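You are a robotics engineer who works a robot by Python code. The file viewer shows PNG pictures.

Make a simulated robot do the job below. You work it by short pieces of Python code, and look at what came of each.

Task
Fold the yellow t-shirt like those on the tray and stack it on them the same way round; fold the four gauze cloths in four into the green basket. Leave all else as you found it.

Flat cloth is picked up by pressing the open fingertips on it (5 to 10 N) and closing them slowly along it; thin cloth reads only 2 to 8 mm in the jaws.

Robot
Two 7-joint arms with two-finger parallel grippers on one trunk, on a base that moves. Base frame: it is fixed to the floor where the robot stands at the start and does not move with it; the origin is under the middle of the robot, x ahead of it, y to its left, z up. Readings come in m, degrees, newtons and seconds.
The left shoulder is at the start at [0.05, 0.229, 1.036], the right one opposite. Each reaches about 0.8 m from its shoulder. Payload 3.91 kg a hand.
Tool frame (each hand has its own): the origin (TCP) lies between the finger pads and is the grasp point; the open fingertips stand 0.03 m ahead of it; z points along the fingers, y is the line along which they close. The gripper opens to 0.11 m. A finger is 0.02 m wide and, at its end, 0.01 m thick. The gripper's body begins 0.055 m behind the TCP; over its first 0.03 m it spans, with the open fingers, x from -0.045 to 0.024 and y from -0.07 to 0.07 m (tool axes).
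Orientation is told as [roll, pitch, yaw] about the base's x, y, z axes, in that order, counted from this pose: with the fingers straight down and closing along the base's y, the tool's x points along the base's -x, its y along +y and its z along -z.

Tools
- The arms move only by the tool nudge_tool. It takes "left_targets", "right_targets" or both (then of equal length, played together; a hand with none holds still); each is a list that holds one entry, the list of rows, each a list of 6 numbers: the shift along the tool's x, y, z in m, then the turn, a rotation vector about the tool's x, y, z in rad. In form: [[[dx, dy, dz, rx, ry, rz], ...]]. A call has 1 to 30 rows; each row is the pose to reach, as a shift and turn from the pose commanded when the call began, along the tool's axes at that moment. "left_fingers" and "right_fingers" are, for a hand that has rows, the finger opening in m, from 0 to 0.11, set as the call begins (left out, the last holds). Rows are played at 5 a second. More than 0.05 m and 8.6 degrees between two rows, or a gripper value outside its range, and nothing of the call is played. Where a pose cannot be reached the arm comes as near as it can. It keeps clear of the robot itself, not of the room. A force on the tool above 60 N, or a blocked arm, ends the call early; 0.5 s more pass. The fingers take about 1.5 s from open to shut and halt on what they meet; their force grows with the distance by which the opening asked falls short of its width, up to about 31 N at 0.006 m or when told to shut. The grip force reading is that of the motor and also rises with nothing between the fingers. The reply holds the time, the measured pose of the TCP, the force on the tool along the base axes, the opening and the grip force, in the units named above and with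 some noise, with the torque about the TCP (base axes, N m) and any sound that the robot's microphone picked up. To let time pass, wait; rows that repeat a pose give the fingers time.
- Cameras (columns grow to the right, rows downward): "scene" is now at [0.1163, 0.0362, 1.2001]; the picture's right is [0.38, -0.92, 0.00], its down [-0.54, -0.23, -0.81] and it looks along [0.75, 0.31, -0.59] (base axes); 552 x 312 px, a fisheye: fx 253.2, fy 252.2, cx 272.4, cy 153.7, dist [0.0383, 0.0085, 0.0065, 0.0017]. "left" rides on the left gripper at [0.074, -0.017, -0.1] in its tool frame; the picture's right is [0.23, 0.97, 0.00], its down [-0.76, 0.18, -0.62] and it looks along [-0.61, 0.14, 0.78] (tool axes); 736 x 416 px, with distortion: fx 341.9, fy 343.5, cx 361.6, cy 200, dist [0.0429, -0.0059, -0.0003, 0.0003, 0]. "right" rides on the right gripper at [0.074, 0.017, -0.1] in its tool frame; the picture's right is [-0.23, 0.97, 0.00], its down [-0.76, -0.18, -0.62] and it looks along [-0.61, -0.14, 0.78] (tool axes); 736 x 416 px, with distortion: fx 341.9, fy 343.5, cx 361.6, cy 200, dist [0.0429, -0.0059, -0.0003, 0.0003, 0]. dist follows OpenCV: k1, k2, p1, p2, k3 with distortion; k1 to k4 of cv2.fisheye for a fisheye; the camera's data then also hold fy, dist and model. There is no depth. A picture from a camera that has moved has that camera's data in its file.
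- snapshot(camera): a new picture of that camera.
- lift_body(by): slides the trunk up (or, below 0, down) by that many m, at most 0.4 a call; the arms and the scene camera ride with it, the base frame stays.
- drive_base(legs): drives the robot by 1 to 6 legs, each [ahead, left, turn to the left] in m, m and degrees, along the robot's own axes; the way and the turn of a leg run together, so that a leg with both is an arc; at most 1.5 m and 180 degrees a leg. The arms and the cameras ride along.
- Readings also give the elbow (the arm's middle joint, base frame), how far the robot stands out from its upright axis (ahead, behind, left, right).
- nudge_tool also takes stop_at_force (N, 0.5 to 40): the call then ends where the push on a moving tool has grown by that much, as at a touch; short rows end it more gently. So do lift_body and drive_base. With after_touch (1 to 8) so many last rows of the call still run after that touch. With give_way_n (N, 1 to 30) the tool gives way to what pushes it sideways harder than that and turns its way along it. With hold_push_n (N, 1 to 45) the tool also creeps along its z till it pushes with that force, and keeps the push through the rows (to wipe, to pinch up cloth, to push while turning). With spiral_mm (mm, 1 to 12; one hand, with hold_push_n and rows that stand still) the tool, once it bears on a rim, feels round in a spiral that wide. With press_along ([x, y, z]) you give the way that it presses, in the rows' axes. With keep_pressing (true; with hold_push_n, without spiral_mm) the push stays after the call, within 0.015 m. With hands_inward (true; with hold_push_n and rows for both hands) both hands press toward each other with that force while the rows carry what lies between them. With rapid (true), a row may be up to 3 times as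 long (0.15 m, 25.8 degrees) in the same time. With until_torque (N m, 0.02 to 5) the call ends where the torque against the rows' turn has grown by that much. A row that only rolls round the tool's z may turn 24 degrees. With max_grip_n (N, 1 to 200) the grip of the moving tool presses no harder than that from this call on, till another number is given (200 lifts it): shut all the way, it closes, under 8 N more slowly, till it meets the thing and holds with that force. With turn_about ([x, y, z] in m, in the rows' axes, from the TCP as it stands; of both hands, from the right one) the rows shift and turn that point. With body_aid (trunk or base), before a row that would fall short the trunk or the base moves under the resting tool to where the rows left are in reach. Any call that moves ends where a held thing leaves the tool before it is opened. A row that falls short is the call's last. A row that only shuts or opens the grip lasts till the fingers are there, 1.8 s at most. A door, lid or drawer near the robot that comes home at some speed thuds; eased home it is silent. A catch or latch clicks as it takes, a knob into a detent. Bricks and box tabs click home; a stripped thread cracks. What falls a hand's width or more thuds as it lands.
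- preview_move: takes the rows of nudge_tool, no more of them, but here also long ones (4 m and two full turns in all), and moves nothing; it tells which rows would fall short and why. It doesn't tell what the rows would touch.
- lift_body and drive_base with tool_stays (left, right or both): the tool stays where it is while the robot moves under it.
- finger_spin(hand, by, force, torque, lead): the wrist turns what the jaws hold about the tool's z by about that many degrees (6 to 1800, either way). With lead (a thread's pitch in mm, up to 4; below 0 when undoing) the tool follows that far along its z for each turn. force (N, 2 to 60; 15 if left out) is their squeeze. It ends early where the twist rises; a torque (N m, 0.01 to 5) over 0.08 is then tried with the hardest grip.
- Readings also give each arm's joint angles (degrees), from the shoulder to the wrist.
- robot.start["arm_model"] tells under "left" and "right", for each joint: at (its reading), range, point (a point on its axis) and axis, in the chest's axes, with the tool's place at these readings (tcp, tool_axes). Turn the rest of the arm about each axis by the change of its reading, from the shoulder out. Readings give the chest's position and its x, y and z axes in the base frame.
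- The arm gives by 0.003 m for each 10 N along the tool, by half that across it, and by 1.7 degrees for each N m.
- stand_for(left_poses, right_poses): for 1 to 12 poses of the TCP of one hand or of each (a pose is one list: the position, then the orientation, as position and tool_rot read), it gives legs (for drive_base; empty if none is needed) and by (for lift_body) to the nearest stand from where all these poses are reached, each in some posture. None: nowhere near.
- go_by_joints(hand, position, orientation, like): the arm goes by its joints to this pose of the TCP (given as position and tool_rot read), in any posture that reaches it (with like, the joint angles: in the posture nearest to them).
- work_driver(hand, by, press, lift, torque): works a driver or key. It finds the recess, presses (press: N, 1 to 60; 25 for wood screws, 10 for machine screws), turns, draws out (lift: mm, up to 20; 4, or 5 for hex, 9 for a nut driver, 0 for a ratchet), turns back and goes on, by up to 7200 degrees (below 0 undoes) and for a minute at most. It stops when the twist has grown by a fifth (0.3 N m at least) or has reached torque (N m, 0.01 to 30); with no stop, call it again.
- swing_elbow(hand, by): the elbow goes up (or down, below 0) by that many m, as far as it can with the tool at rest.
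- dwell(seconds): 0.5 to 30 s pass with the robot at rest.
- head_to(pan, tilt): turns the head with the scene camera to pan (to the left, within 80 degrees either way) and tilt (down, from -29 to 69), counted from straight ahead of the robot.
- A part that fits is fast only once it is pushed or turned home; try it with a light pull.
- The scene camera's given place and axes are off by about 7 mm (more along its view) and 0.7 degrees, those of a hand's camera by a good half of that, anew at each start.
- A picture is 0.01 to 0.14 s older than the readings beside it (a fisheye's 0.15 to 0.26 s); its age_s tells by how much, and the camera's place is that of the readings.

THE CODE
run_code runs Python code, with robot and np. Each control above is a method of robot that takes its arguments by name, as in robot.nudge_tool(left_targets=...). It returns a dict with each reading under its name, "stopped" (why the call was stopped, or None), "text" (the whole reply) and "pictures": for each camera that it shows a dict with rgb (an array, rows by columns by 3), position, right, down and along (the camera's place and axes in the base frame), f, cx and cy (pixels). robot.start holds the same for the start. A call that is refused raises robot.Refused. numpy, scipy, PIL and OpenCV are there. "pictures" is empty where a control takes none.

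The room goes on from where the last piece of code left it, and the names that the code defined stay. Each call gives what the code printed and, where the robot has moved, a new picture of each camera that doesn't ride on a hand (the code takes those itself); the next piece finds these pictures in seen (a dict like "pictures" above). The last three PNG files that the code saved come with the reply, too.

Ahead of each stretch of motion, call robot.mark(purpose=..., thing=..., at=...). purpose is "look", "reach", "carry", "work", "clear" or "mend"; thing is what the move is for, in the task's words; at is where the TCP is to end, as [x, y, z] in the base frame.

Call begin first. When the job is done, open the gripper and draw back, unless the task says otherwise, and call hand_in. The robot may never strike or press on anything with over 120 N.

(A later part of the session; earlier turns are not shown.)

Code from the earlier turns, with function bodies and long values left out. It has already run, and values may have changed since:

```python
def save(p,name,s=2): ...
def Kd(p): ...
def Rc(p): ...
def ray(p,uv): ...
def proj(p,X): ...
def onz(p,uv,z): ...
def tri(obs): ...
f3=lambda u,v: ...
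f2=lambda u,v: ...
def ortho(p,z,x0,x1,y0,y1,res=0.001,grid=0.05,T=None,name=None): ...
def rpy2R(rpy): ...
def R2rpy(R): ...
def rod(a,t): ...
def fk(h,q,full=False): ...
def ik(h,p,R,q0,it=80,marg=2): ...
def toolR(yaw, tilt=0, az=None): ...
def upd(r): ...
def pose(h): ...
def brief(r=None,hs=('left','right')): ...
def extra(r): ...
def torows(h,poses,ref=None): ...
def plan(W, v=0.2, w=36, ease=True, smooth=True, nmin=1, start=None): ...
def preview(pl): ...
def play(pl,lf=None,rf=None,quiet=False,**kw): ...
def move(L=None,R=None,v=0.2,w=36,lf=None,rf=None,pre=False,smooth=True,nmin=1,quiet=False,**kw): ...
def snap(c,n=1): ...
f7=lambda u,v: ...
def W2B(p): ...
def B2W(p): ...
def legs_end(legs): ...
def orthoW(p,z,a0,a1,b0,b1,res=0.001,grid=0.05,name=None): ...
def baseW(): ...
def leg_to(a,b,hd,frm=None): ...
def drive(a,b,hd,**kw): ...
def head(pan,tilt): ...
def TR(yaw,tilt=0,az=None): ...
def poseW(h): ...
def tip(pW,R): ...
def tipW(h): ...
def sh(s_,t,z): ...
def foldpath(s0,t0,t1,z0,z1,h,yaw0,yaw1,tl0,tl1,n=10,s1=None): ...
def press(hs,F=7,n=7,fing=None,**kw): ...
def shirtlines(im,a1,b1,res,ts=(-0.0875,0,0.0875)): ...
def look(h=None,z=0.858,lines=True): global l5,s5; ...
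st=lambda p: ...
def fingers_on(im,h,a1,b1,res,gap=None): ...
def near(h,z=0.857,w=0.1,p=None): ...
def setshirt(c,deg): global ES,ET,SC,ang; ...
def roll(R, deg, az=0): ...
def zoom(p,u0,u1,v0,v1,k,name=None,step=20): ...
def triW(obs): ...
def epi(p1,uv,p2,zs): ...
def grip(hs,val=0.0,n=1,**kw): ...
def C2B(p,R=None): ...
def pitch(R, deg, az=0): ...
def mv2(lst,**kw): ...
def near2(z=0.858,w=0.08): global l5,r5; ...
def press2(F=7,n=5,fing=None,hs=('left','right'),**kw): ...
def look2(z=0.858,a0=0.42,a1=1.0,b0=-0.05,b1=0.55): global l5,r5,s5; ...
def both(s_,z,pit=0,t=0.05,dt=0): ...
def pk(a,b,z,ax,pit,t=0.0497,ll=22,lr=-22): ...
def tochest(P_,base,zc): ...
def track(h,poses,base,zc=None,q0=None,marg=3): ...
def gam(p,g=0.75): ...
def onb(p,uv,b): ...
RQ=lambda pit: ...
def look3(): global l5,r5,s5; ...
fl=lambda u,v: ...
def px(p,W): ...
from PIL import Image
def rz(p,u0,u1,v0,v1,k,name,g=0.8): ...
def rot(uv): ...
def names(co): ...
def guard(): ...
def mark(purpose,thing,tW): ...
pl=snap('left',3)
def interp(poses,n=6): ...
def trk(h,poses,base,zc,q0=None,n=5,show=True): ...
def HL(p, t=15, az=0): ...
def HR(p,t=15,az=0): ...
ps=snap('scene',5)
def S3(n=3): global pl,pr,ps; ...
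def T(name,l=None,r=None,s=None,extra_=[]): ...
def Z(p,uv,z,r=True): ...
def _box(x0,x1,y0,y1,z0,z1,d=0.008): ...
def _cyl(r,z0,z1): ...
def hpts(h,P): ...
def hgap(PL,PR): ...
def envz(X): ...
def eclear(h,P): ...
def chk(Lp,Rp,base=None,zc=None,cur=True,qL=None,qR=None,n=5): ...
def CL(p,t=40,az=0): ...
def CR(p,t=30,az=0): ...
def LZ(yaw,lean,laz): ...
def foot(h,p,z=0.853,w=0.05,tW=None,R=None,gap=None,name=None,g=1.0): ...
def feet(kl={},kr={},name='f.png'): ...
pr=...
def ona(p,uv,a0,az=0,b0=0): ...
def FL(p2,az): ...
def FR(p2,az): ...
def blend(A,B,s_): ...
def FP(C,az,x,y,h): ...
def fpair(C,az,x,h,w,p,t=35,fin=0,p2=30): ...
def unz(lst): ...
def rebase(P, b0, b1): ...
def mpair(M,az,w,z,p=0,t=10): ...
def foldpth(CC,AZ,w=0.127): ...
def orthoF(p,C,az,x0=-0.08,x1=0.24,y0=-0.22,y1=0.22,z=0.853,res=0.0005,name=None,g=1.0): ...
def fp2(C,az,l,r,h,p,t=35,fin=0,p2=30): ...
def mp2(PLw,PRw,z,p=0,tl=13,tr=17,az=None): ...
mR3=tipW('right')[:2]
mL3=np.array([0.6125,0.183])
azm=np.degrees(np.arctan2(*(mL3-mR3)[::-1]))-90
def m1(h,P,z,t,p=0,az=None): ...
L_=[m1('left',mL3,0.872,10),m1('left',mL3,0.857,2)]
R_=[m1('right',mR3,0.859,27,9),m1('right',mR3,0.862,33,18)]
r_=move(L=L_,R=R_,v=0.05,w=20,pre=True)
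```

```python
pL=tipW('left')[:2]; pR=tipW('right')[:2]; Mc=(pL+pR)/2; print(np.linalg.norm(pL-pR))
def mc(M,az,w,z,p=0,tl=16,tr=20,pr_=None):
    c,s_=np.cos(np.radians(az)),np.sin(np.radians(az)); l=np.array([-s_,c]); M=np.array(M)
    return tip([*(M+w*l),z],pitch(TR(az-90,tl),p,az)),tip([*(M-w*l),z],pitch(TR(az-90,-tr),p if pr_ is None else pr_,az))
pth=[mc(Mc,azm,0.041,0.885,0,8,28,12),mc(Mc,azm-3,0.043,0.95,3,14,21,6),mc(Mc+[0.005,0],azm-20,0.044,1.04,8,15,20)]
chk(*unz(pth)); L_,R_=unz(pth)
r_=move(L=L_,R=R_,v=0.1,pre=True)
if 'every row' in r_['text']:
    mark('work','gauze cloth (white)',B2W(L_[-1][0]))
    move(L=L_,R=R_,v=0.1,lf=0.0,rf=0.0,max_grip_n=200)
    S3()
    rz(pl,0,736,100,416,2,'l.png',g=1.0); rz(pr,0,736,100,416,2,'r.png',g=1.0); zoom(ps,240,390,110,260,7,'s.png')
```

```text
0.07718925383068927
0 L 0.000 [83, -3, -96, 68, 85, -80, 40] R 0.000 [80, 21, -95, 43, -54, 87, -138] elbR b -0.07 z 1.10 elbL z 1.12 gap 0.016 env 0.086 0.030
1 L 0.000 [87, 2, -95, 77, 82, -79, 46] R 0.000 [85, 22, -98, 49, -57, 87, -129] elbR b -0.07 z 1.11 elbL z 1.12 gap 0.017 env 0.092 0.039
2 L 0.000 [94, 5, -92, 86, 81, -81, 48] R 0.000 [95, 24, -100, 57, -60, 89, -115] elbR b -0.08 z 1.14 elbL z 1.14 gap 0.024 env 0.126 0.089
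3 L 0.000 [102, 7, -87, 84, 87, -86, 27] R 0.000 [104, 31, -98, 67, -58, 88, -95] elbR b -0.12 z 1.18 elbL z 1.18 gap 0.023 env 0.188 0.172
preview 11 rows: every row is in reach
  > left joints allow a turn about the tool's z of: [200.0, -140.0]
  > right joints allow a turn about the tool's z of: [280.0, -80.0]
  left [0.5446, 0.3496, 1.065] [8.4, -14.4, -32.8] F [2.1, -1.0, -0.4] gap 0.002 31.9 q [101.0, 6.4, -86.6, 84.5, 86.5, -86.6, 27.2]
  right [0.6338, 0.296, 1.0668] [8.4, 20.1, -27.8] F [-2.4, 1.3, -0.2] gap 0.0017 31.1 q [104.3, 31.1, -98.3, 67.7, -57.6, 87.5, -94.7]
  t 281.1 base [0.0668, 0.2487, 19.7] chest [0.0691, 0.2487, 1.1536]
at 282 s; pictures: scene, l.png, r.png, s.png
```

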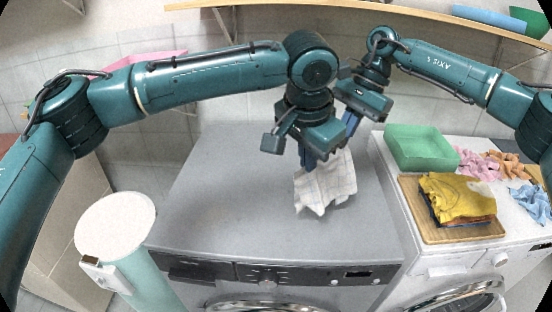

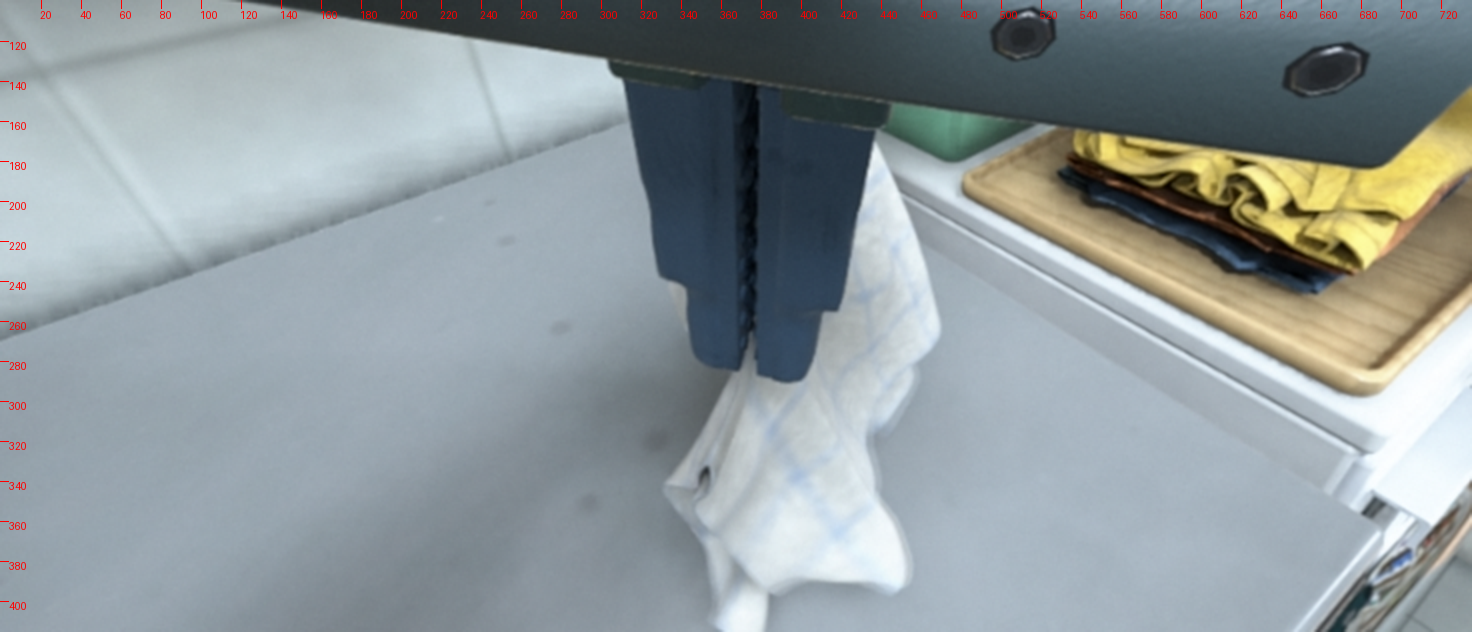

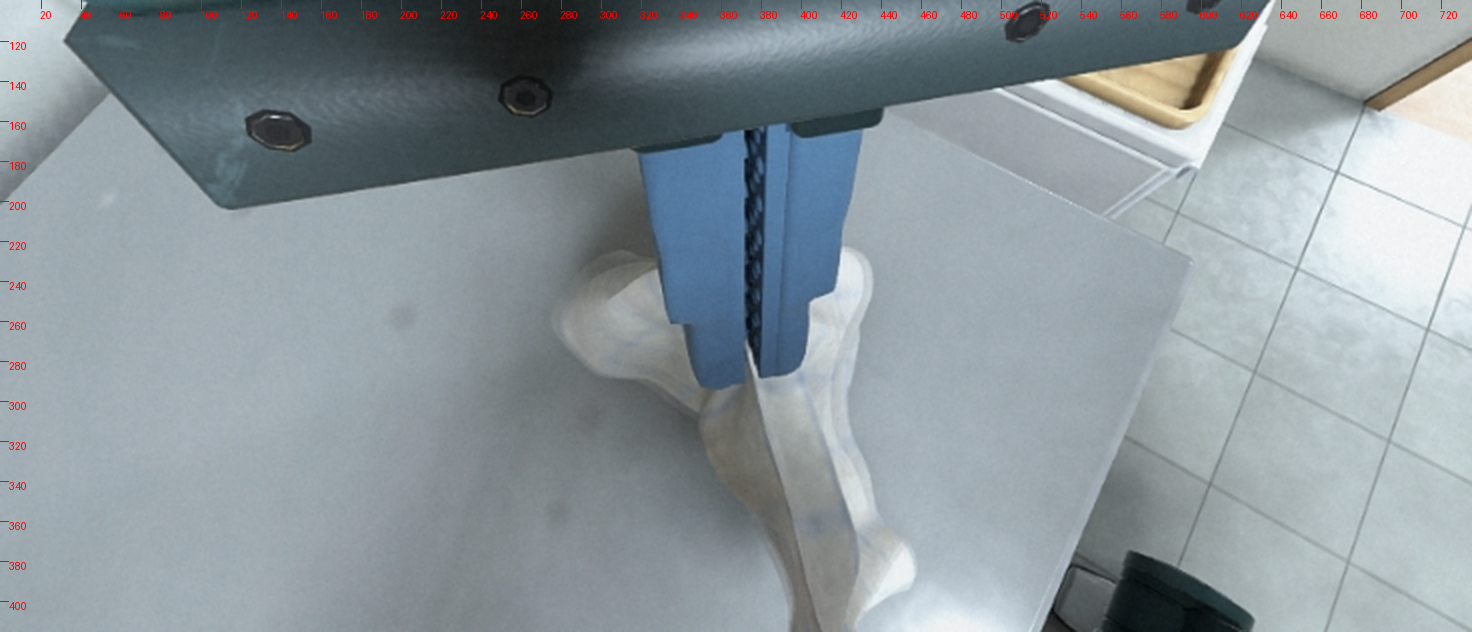

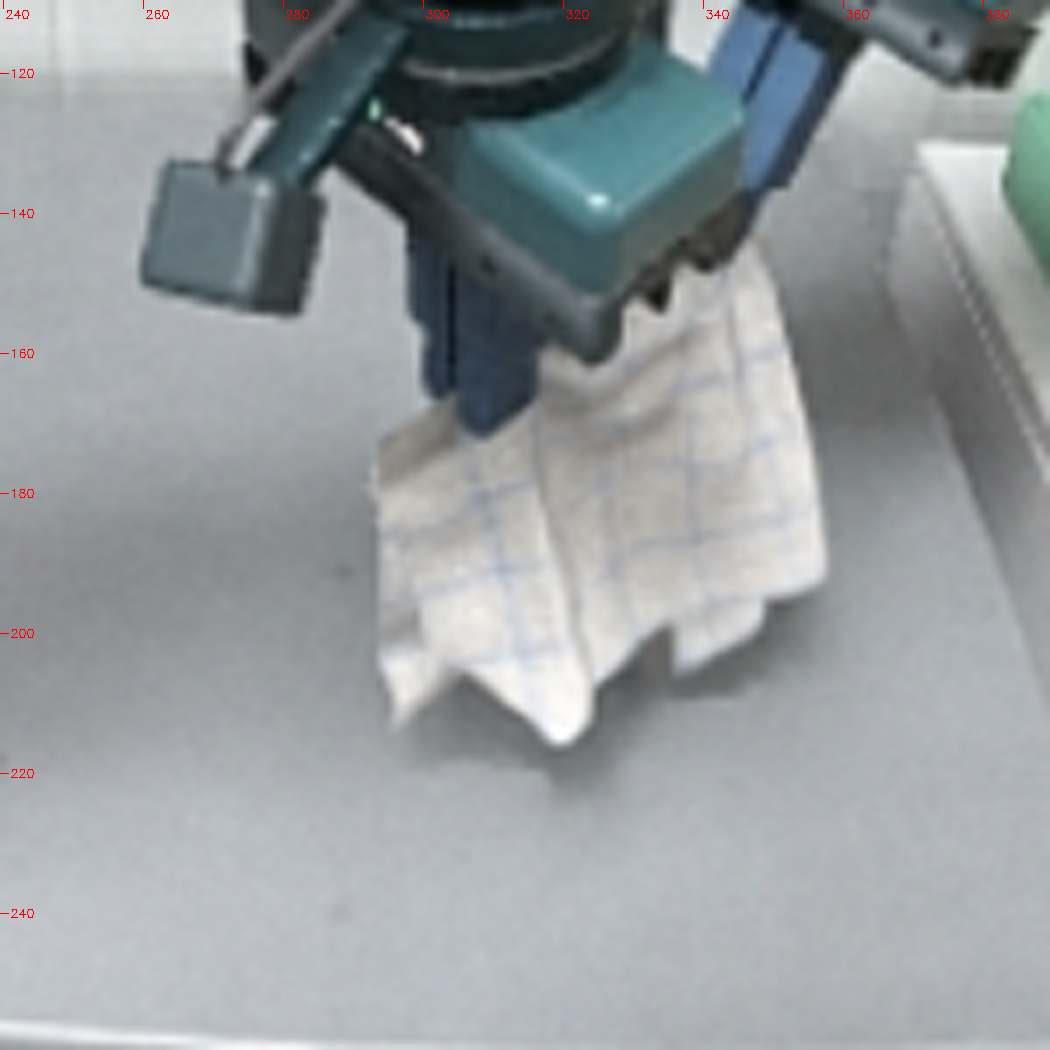

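```python
pth=[mc([0.68,0.19],25,0.0425,1.09,24,16,21),mc([0.74,0.275],5,0.042,1.13,42,17,22)]
chk(*unz(pth)); L_,R_=unz(pth)
r_=move(L=L_,R=R_,v=0.12,pre=True)
if 'every row' in r_['text']:
    mark('carry','gauze cloth (white)',B2W(L_[-1][0]))
    move(L=L_,R=R_,v=0.12)
    S3()
    rz(pl,0,736,100,416,2,'l.png',g=1.0); rz(pr,0,736,100,416,2,'r.png',g=1.0); zoom(ps,200,350,50,200,7,'s.png')
```

```text
0 L 0.000 [101, 6, -87, 84, 87, -86, 27] R 0.000 [104, 31, -98, 67, -58, 88, -95] elbR b -0.12 z 1.22 elbL z 1.21 gap 0.024 env 0.251 0.242
1 L 0.000 [106, 12, -87, 87, 81, -83, 4] R 0.000 [110, 41, -97, 85, -65, 67, -72] elbR b -0.17 z 1.22 elbL z 1.22 gap 0.023 env 0.256 0.248
2 L 0.000 [104, 28, -86, 90, 74, -66, -30] R 0.000 [118, 30, -105, 90, -91, 49, -32] elbR b -0.16 z 1.24 elbL z 1.22 gap 0.027 env 0.281 0.271
preview 10 rows: every row is in reach
  > left joints allow a turn about the tool's z of: [140.0, -250.0]
  > right joints allow a turn about the tool's z of: [200.0, -140.0]
  left [0.6085, 0.4975, 1.1499] [43.3, -12.7, -82.0] F [-0.3, -0.2, -0.1] gap 0.002 31.7 q [103.9, 29.1, -85.1, 90.8, 73.7, -66.4, -29.8]
  right [0.6469, 0.3976, 1.1514] [44.4, 16.0, -54.7] F [0.2, 0.4, -0.5] gap 0.0017 30.5 q [117.2, 30.4, -104.5, 90.7, -91.8, 49.0, -32.1]
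  t 285.0 base [0.0668, 0.2487, 19.7] chest [0.0691, 0.2488, 1.1528]
at 286 s; pictures: scene, l.png, r.png, s.png
```

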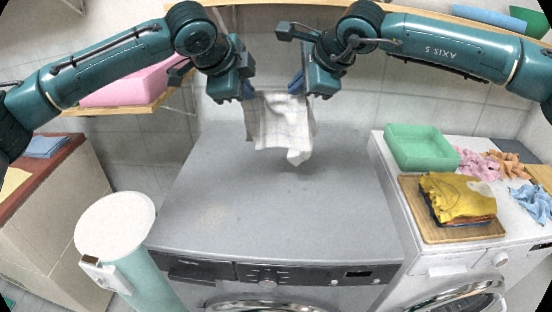

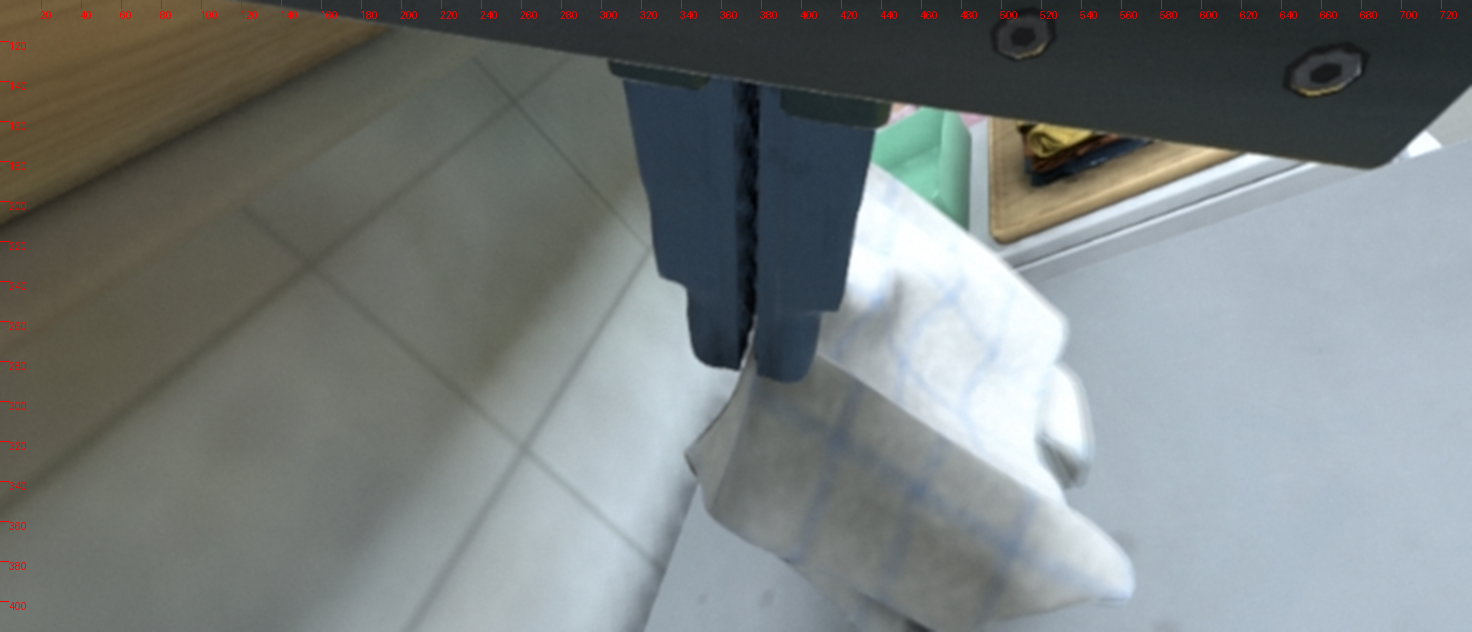

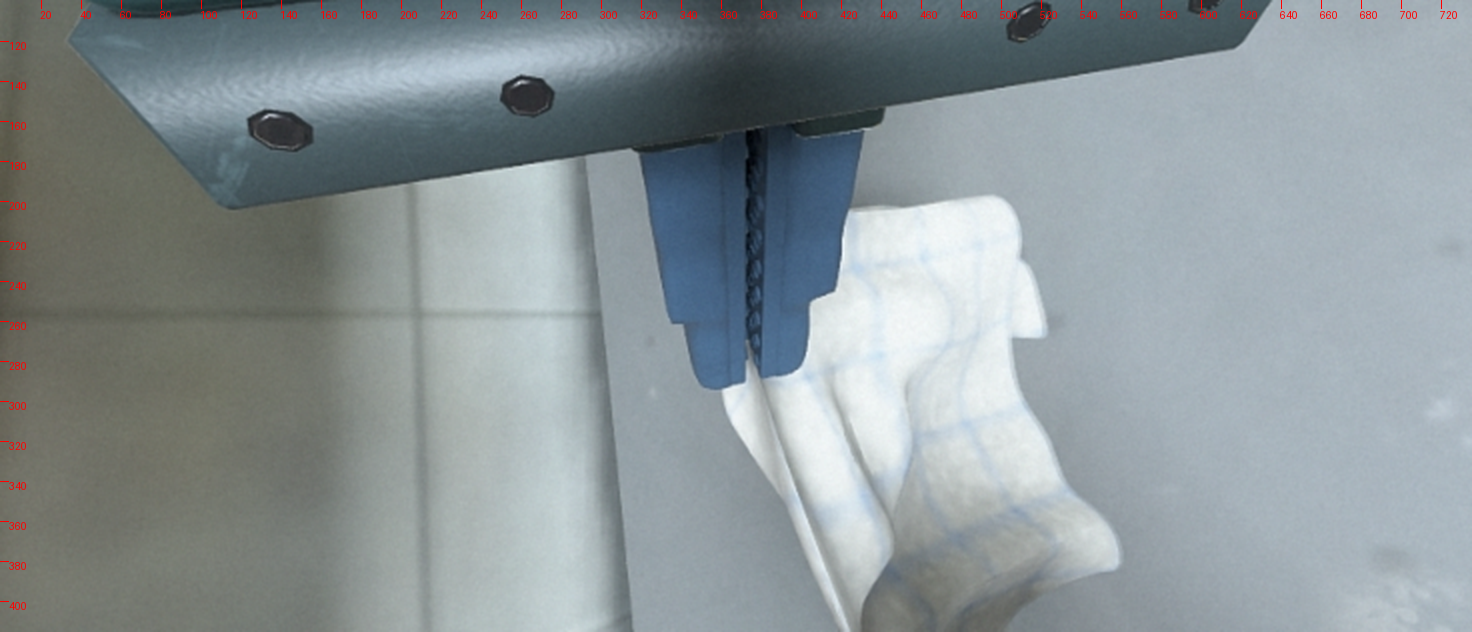

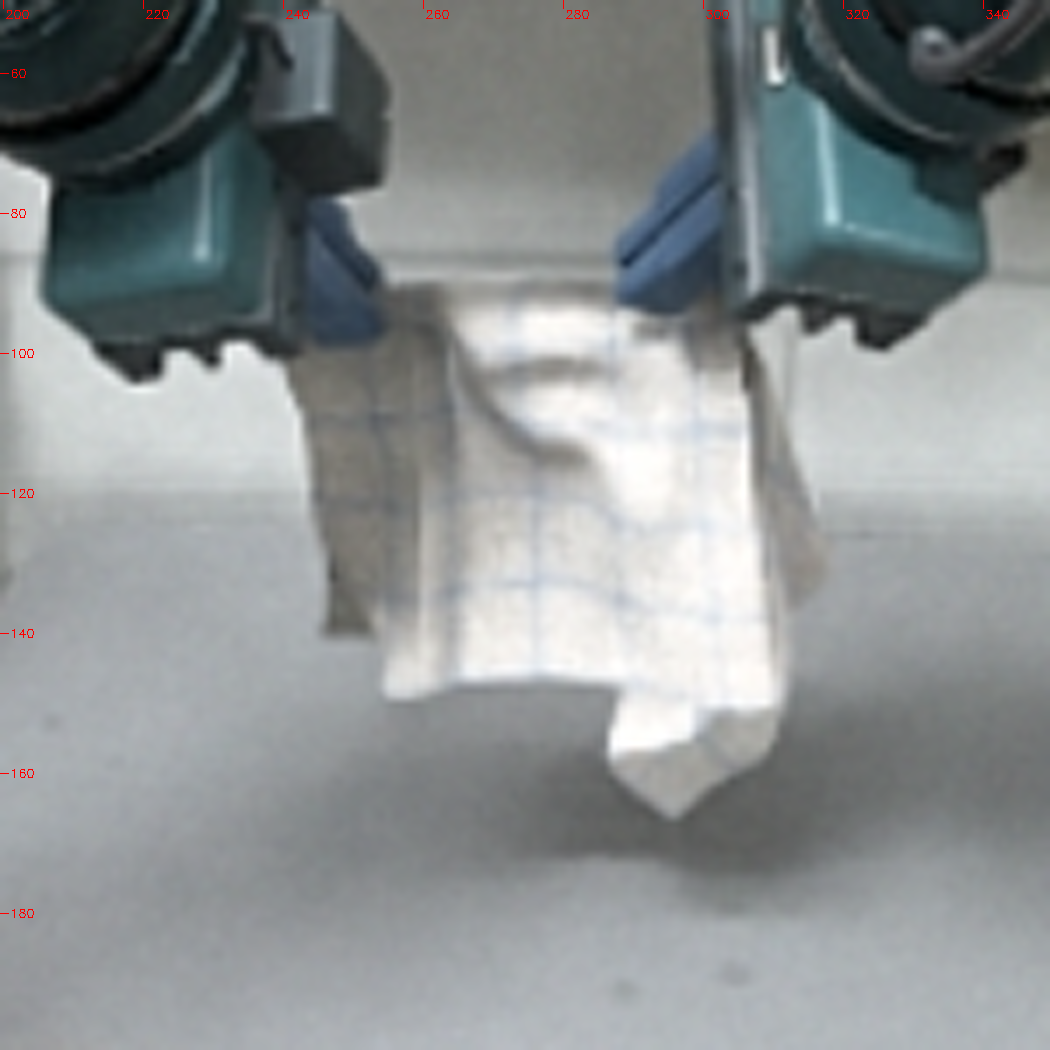

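```python
mark('mend','gauze cloth (white)',[0.75,0.27,1.22])
PL=pose('left'); PR=pose('right')
tl=tipW('left'); tr=tipW('right')
move(R=[PR],rf=0.03,nmin=2,quiet=True)
L_=[tip([0.76,0.31,1.17],pitch(TR(-80,16),38,5)),tip([0.78,0.27,1.195],pitch(TR(-60,18),30,0))]
R_=[tip(tr+[-0.02,-0.07,0.0],PR[1]),tip([0.66,0.06,1.06],pitch(TR(-120,-12),25,5))]
chk(L_,R_)
r_=move(L=L_,R=R_,v=0.12,pre=True)
if 'every row' in r_['text']:
    move(L=L_,R=R_,v=0.12)
    S3()
    rz(pl,0,736,100,416,2,'l.png',g=1.0); rz(pr,0,736,100,416,2,'r.png',g=1.0); zoom(ps,200,380,40,220,6,'s.png')
```

```text
> left_mean force: [-0.44, 0.09, -0.17]
  > right_mean force: [0.47, -0.1, -0.24]
  > right joints allow a turn about the tool's z of: [200.0, -140.0]
0 L 0.000 [104, 29, -85, 90, 74, -66, -30] R 0.000 [117, 30, -104, 90, -92, 49, -32] elbR b -0.12 z 1.27 elbL z 1.22 gap 0.035 env 0.285 0.278
1 L 0.000 [107, 21, -83, 76, 80, -71, -33] R 0.000 [119, 43, -105, 100, -90, 50, -37] elbR b -0.18 z 1.26 elbL z 1.23 gap 0.045 env 0.295 0.278
2 L 0.000 [108, 12, -80, 62, 83, -72, -16] R 0.000 [122, 57, -112, 115, -93, 62, 3] elbR b -0.24 z 1.25 elbL z 1.24 gap 0.081 env 0.339 0.237
preview 10 rows: every row is in reach
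  > left joints allow a turn about the tool's z of: [150.0, -190.0]
  > right joints allow a turn about the tool's z of: [170.0, -170.0]
  left [0.6668, 0.4634, 1.217] [29.8, -30.6, -57.6] F [-0.5, 0.3, -0.2] gap 0.002 31.1 q [107.9, 12.2, -79.7, 62.2, 82.8, -72.0, -16.0]
  right [0.6098, 0.2164, 1.0847] [22.4, 25.2, -98.1] F [0.5, -0.1, -0.3] gap 0.0296 0.0 q [122.9, 56.7, -112.4, 115.1, -93.4, 61.9, 3.1]
  t 289.2 base [0.0668, 0.2487, 19.7] chest [0.069, 0.2486, 1.154]
at 290 s; pictures: scene, l.png, r.png, s.png
```

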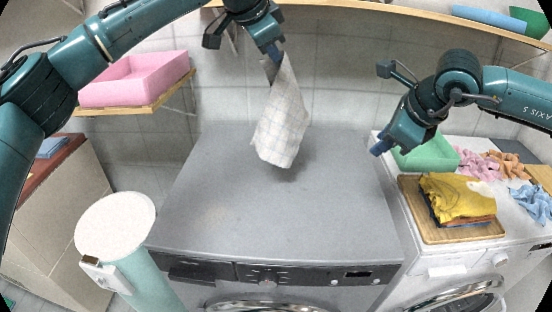

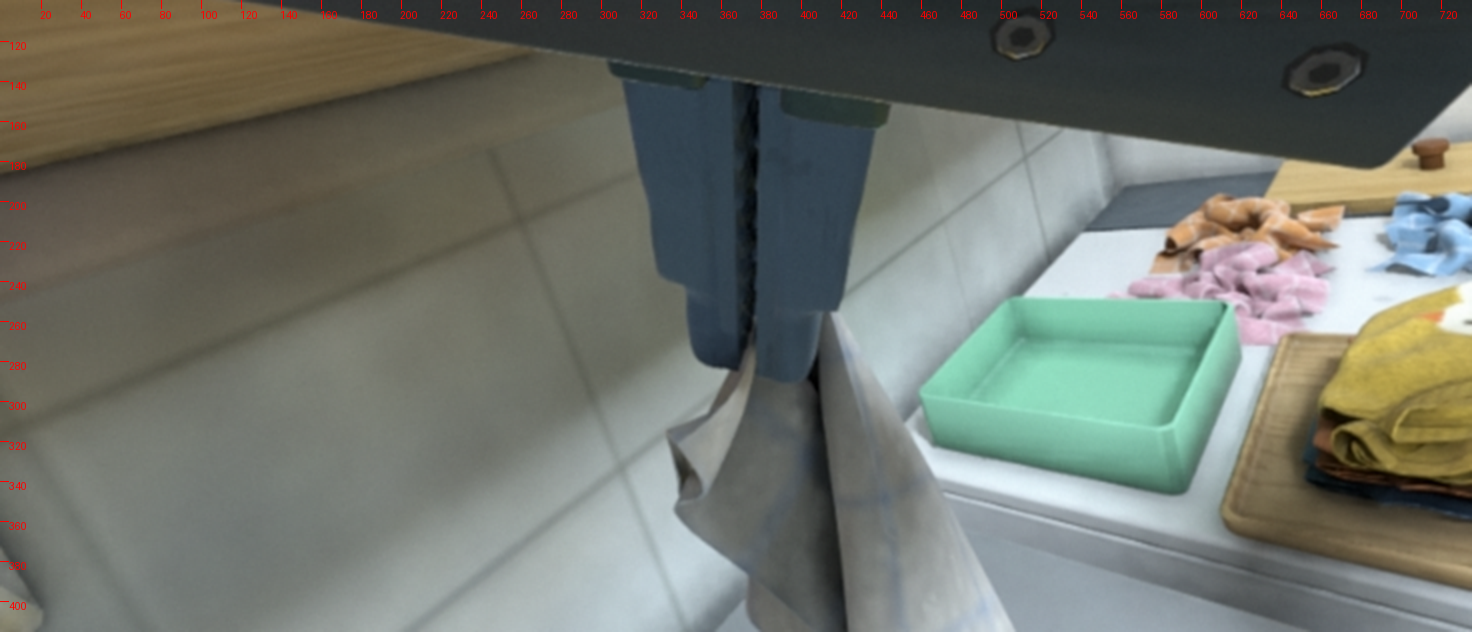

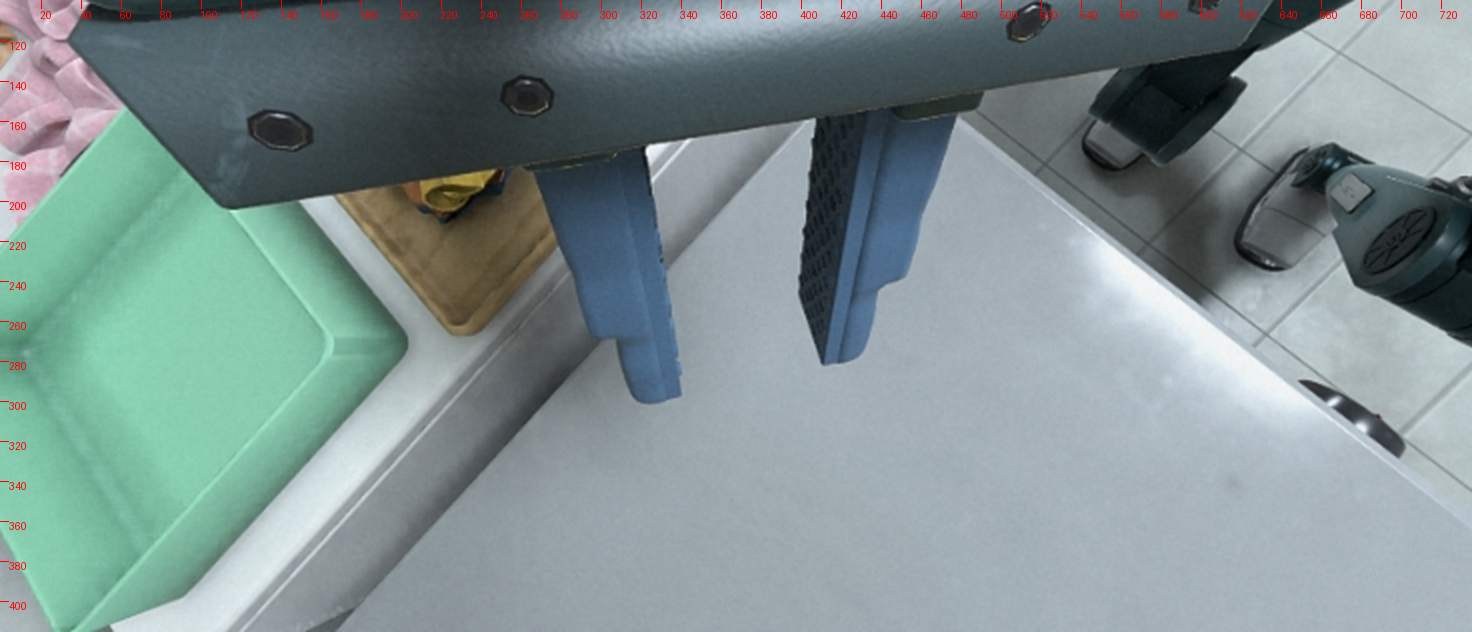

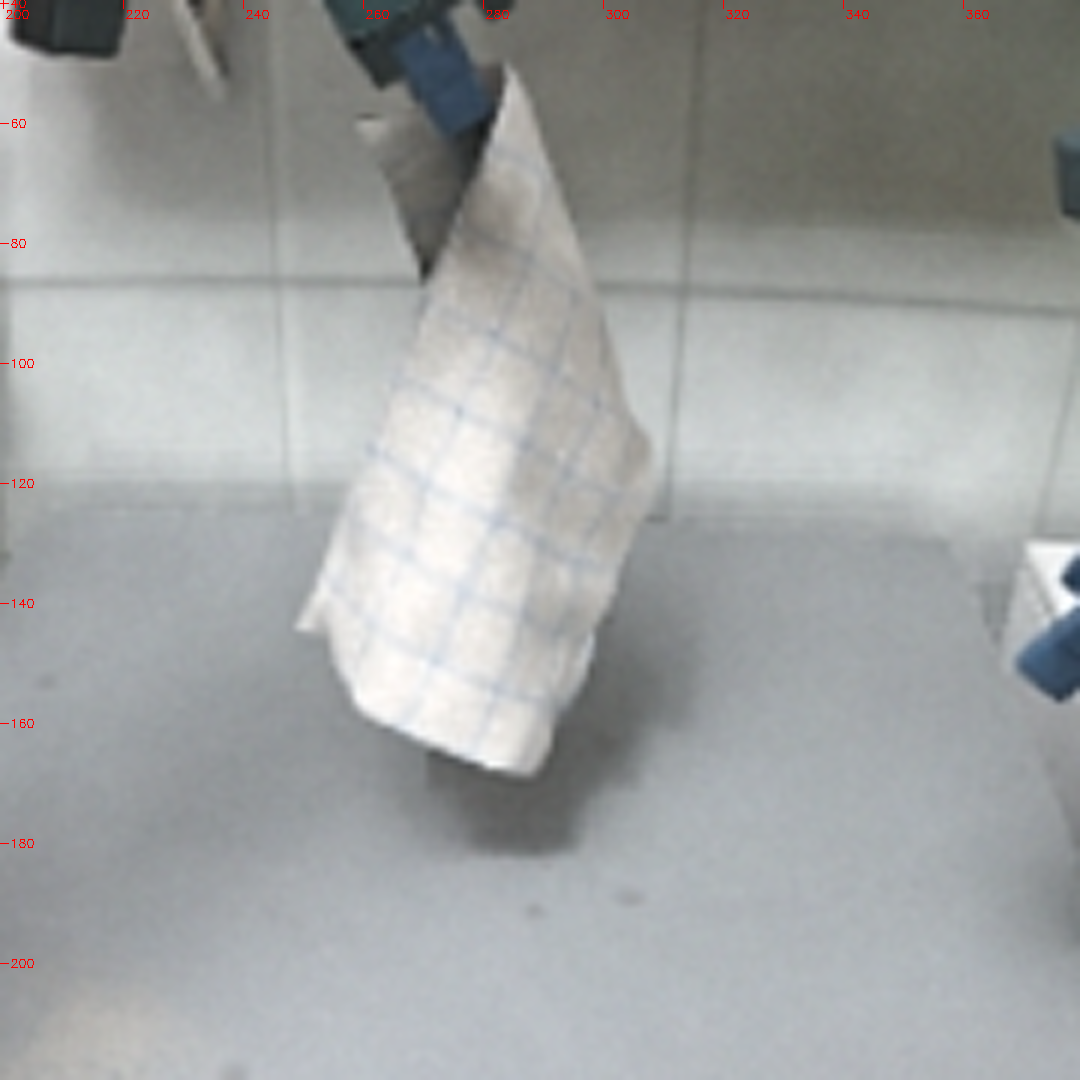

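```python
L_=[tip([0.84,0.30,1.13],pitch(TR(-70,14),42,0)),tip([0.75,0.27,1.01],pitch(TR(-75,12),38,5)),tip([0.66,0.24,0.92],pitch(TR(-75,10),32,10)),tip([0.585,0.215,0.868],pitch(TR(-72,10),25,15))]
chk(L_,[pose('right')]*4)
r_=move(L=L_,v=0.14,pre=True)
if 'every row' in r_['text']:
    mark('mend','gauze cloth (white)',B2W(L_[-1][0]))
    move(L=L_,v=0.14)
    S3()
    rz(pl,0,736,100,416,2,'l.png',g=1.2); orthoW(ps,0.855,0.5,0.95,0.0,0.48,res=0.0005,name='o.png')
```

```text
0 L 0.000 [108, 12, -80, 61, 83, -72, -16] R 0.000 [123, 57, -112, 115, -93, 62, 3] elbR b -0.23 z 1.25 elbL z 1.25 gap 0.126 env 0.363 0.236
1 L 0.000 [101, 13, -85, 59, 74, -58, -29] R 0.000 [123, 57, -112, 115, -93, 62, 3] elbR b -0.23 z 1.25 elbL z 1.21 gap 0.129 env 0.282 0.236
2 L 0.000 [96, 18, -94, 85, 61, -63, -8] R 0.000 [123, 57, -112, 115, -93, 62, 3] elbR b -0.23 z 1.25 elbL z 1.18 gap 0.135 env 0.174 0.236
3 L 0.000 [90, 15, -100, 98, 55, -71, 9] R 0.000 [123, 57, -112, 115, -93, 62, 3] elbR b -0.23 z 1.25 elbL z 1.15 gap 0.115 env 0.098 0.236
4 L 0.000 [85, 11, -102, 104, 54, -77, 21] R 0.000 [123, 57, -112, 115, -93, 62, 3] elbR b -0.23 z 1.25 elbL z 1.12 gap 0.112 env 0.080 0.236
preview 18 rows: every row is in reach
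  > left joints allow a turn about the tool's z of: [210.0, -200.0]
  left [0.4962, 0.3568, 0.894] [25.4, -10.0, -61.5] F [-0.3, 0.3, 0.2] gap 0.002 30.9 q [85.8, 11.0, -102.1, 104.3, 54.9, -76.7, 21.6]
  t 295.1 base [0.0668, 0.2487, 19.7] chest [0.069, 0.2485, 1.1519]
at 295 s; pictures: scene, l.png, o.png
```

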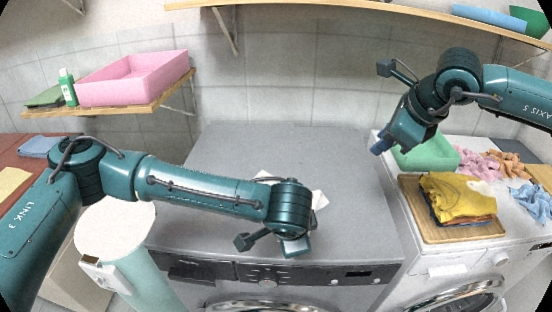

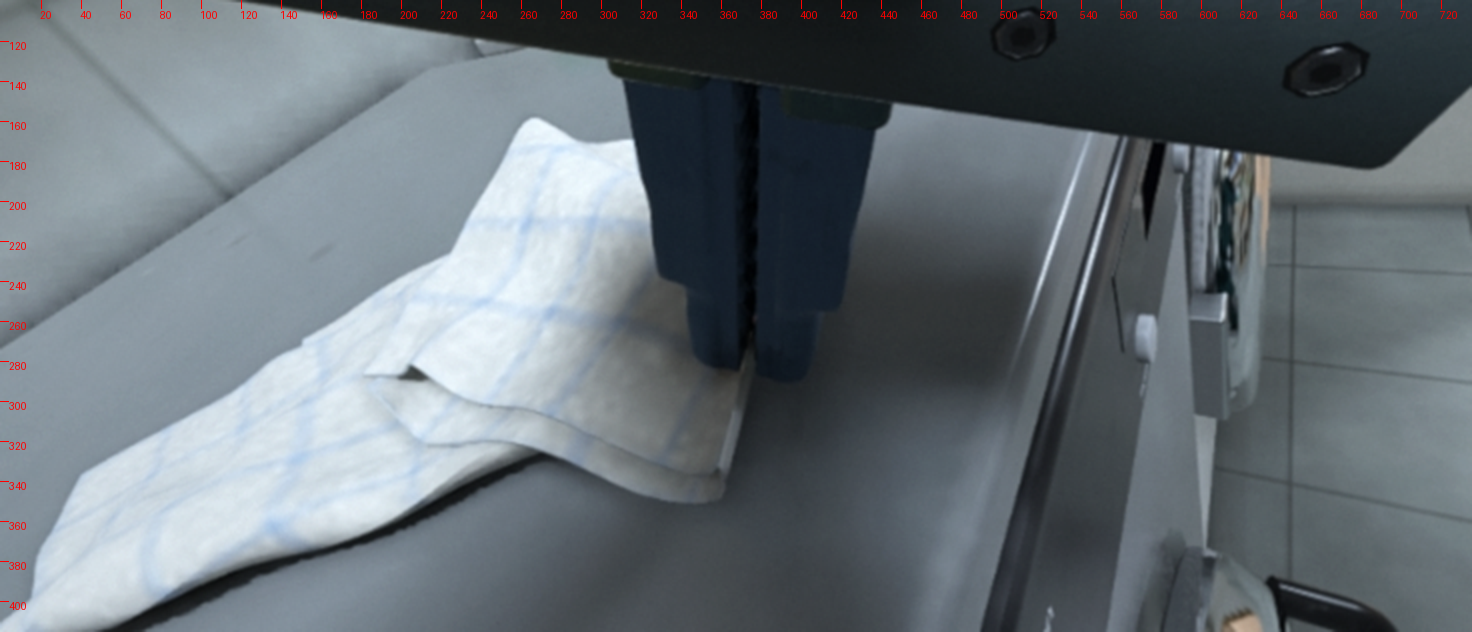

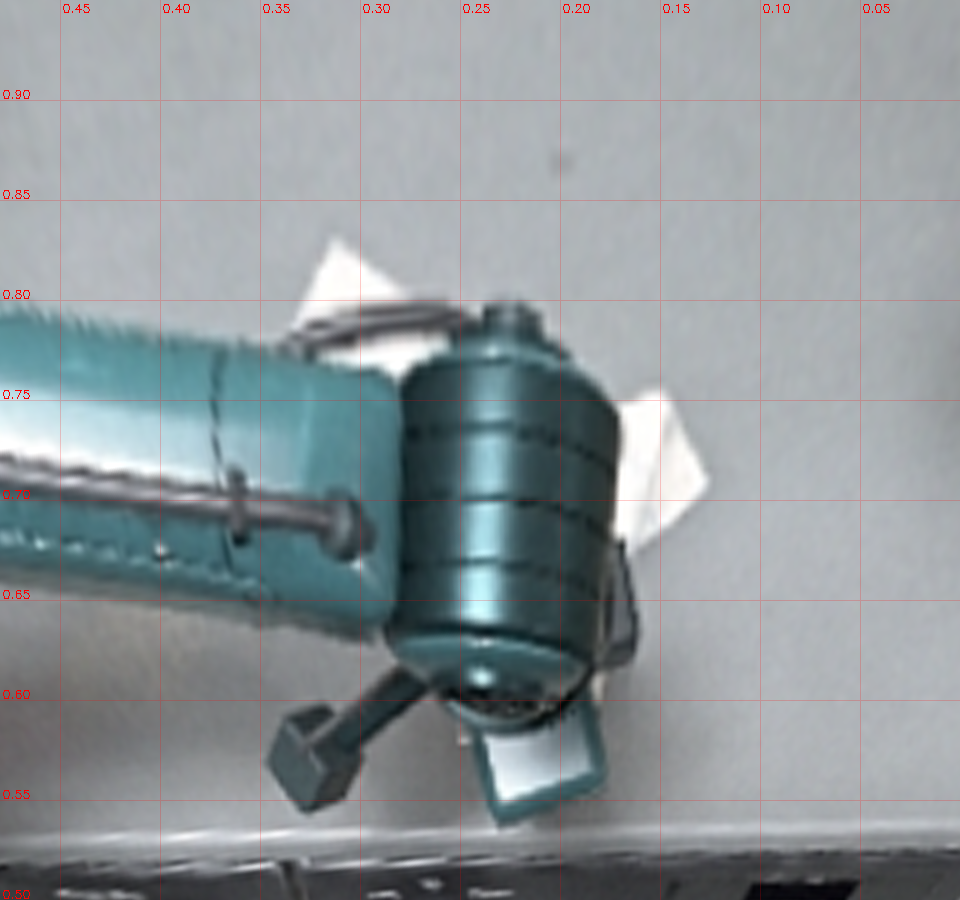

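```python
mark('mend','gauze cloth (white)',[0.64,0.33,0.99])
move(L=[pose('left')],lf=0.028,nmin=2,quiet=True)
L_=[tip([0.58,0.225,0.90],pitch(TR(-72,10),20,15)),tip([0.665,0.31,0.95],pitch(TR(-70,16),5,15))]
move(L=L_,v=0.12)
S3()
rz(pl,0,736,100,416,2,'l.png',g=1.4); orthoW(ps,0.855,0.52,0.88,0.08,0.40,res=0.0004,name='o.png'); orthoW(pl,0.855,0.52,0.88,0.08,0.40,res=0.0004,name='o2.png')
```

```text
> left_mean force: [-0.42, 0.31, 0.17]
  > right_mean force: [0.35, -0.01, -0.04]
  > left joints allow a turn about the tool's z of: [210.0, -200.0]
  > left joints allow a turn about the tool's z of: [150.0, -190.0]
  left [0.5568, 0.4756, 0.9785] [5.2, -16.3, -57.1] F [-0.5, 0.2, 0.2] gap 0.0278 0.0 q [88.5, 25.7, -86.6, 85.4, 88.2, -75.5, -16.3]
  t 298.3 base [0.0668, 0.2487, 19.7] chest [0.0691, 0.2489, 1.1533]
at 298 s; pictures: scene, l.png, o.png, o2.png
```

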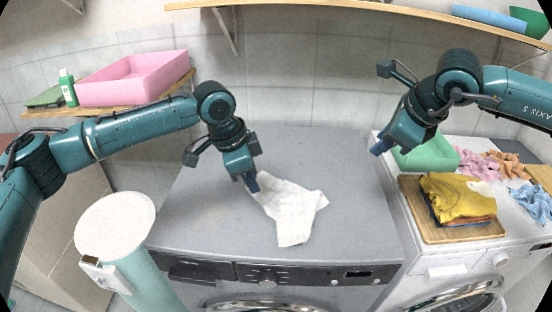

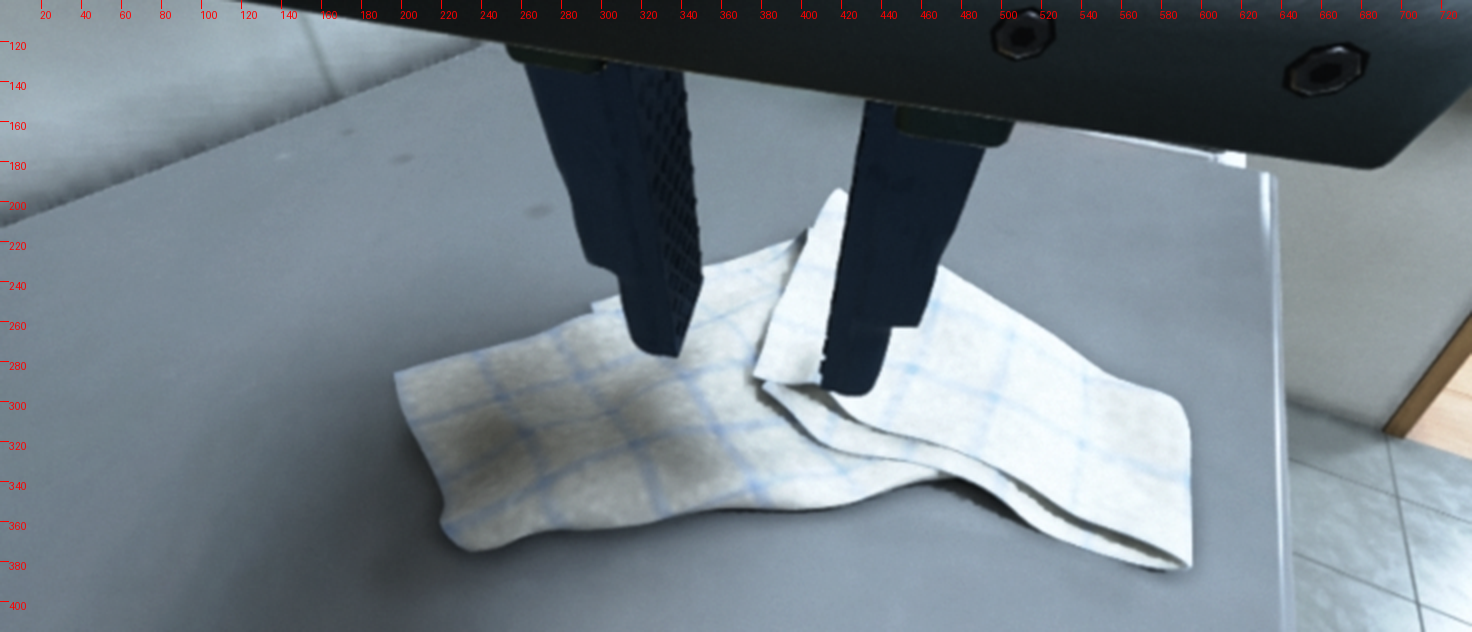

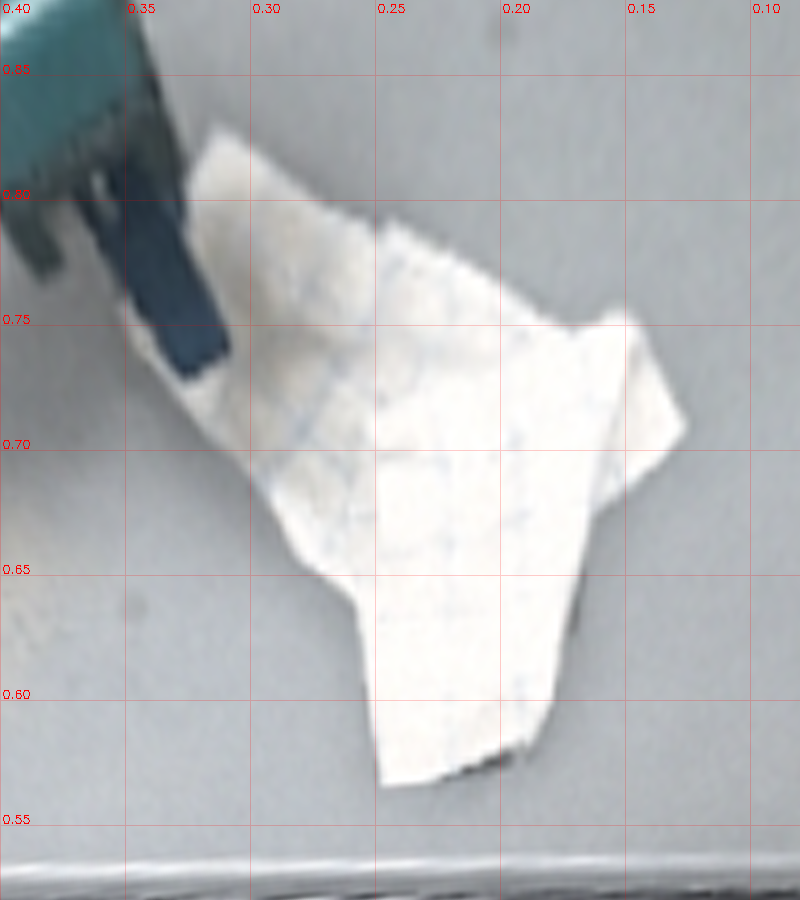

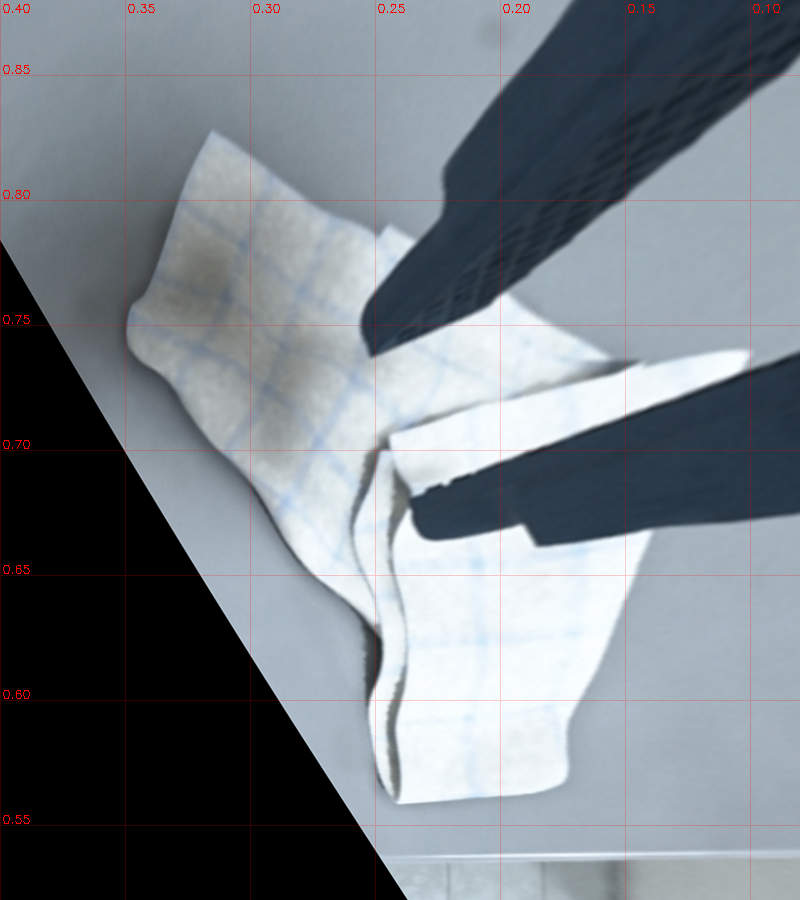

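```python
gD=np.array([0.8087,0.2997]); RgD=TR(-25,23)
L_=[tip([0.76,0.305,0.925],TR(-40,22)),tip([*gD,0.868],RgD)]
chk(L_,[pose('right')]*2)
r_=move(L=L_,v=0.14,pre=True)
if 'every row' in r_['text']:
    mark('mend','gauze cloth (white)',B2W(L_[-1][0]))
    move(L=L_,v=0.14,lf=0.032)
    S3(); Image.fromarray(foot('left',pl,g=1.3)).resize((800,800),Image.LANCZOS).save('f.png')
    rz(pl,100,640,140,416,2,'l.png',g=1.3)
```

```text
0 L 0.000 [89, 25, -87, 85, 88, -76, -17] R 0.000 [123, 57, -112, 115, -93, 62, 3] elbR b -0.23 z 1.25 elbL z 1.15 gap 0.184 env 0.167 0.236
1 L 0.000 [86, 14, -86, 60, 85, -68, 1] R 0.000 [123, 57, -112, 115, -93, 62, 3] elbR b -0.23 z 1.25 elbL z 1.13 gap 0.184 env 0.144 0.236
2 L 0.000 [81, 2, -88, 38, 81, -61, 7] R 0.000 [123, 57, -112, 115, -93, 62, 3] elbR b -0.23 z 1.25 elbL z 1.11 gap 0.204 env 0.086 0.236
preview 8 rows: every row is in reach
  > left joints allow a turn about the tool's z of: [180.0, -160.0]
  left [0.6944, 0.4991, 0.8957] [-0.1, -23.3, -9.8] F [-0.5, 0.3, 0.0] gap 0.0319 0.1 q [81.0, 2.8, -88.0, 39.2, 80.0, -61.0, 8.0]
  t 300.5 base [0.0668, 0.2487, 19.7] chest [0.0687, 0.2486, 1.1515]
at 300 s; pictures: scene, f.png, l.png
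```

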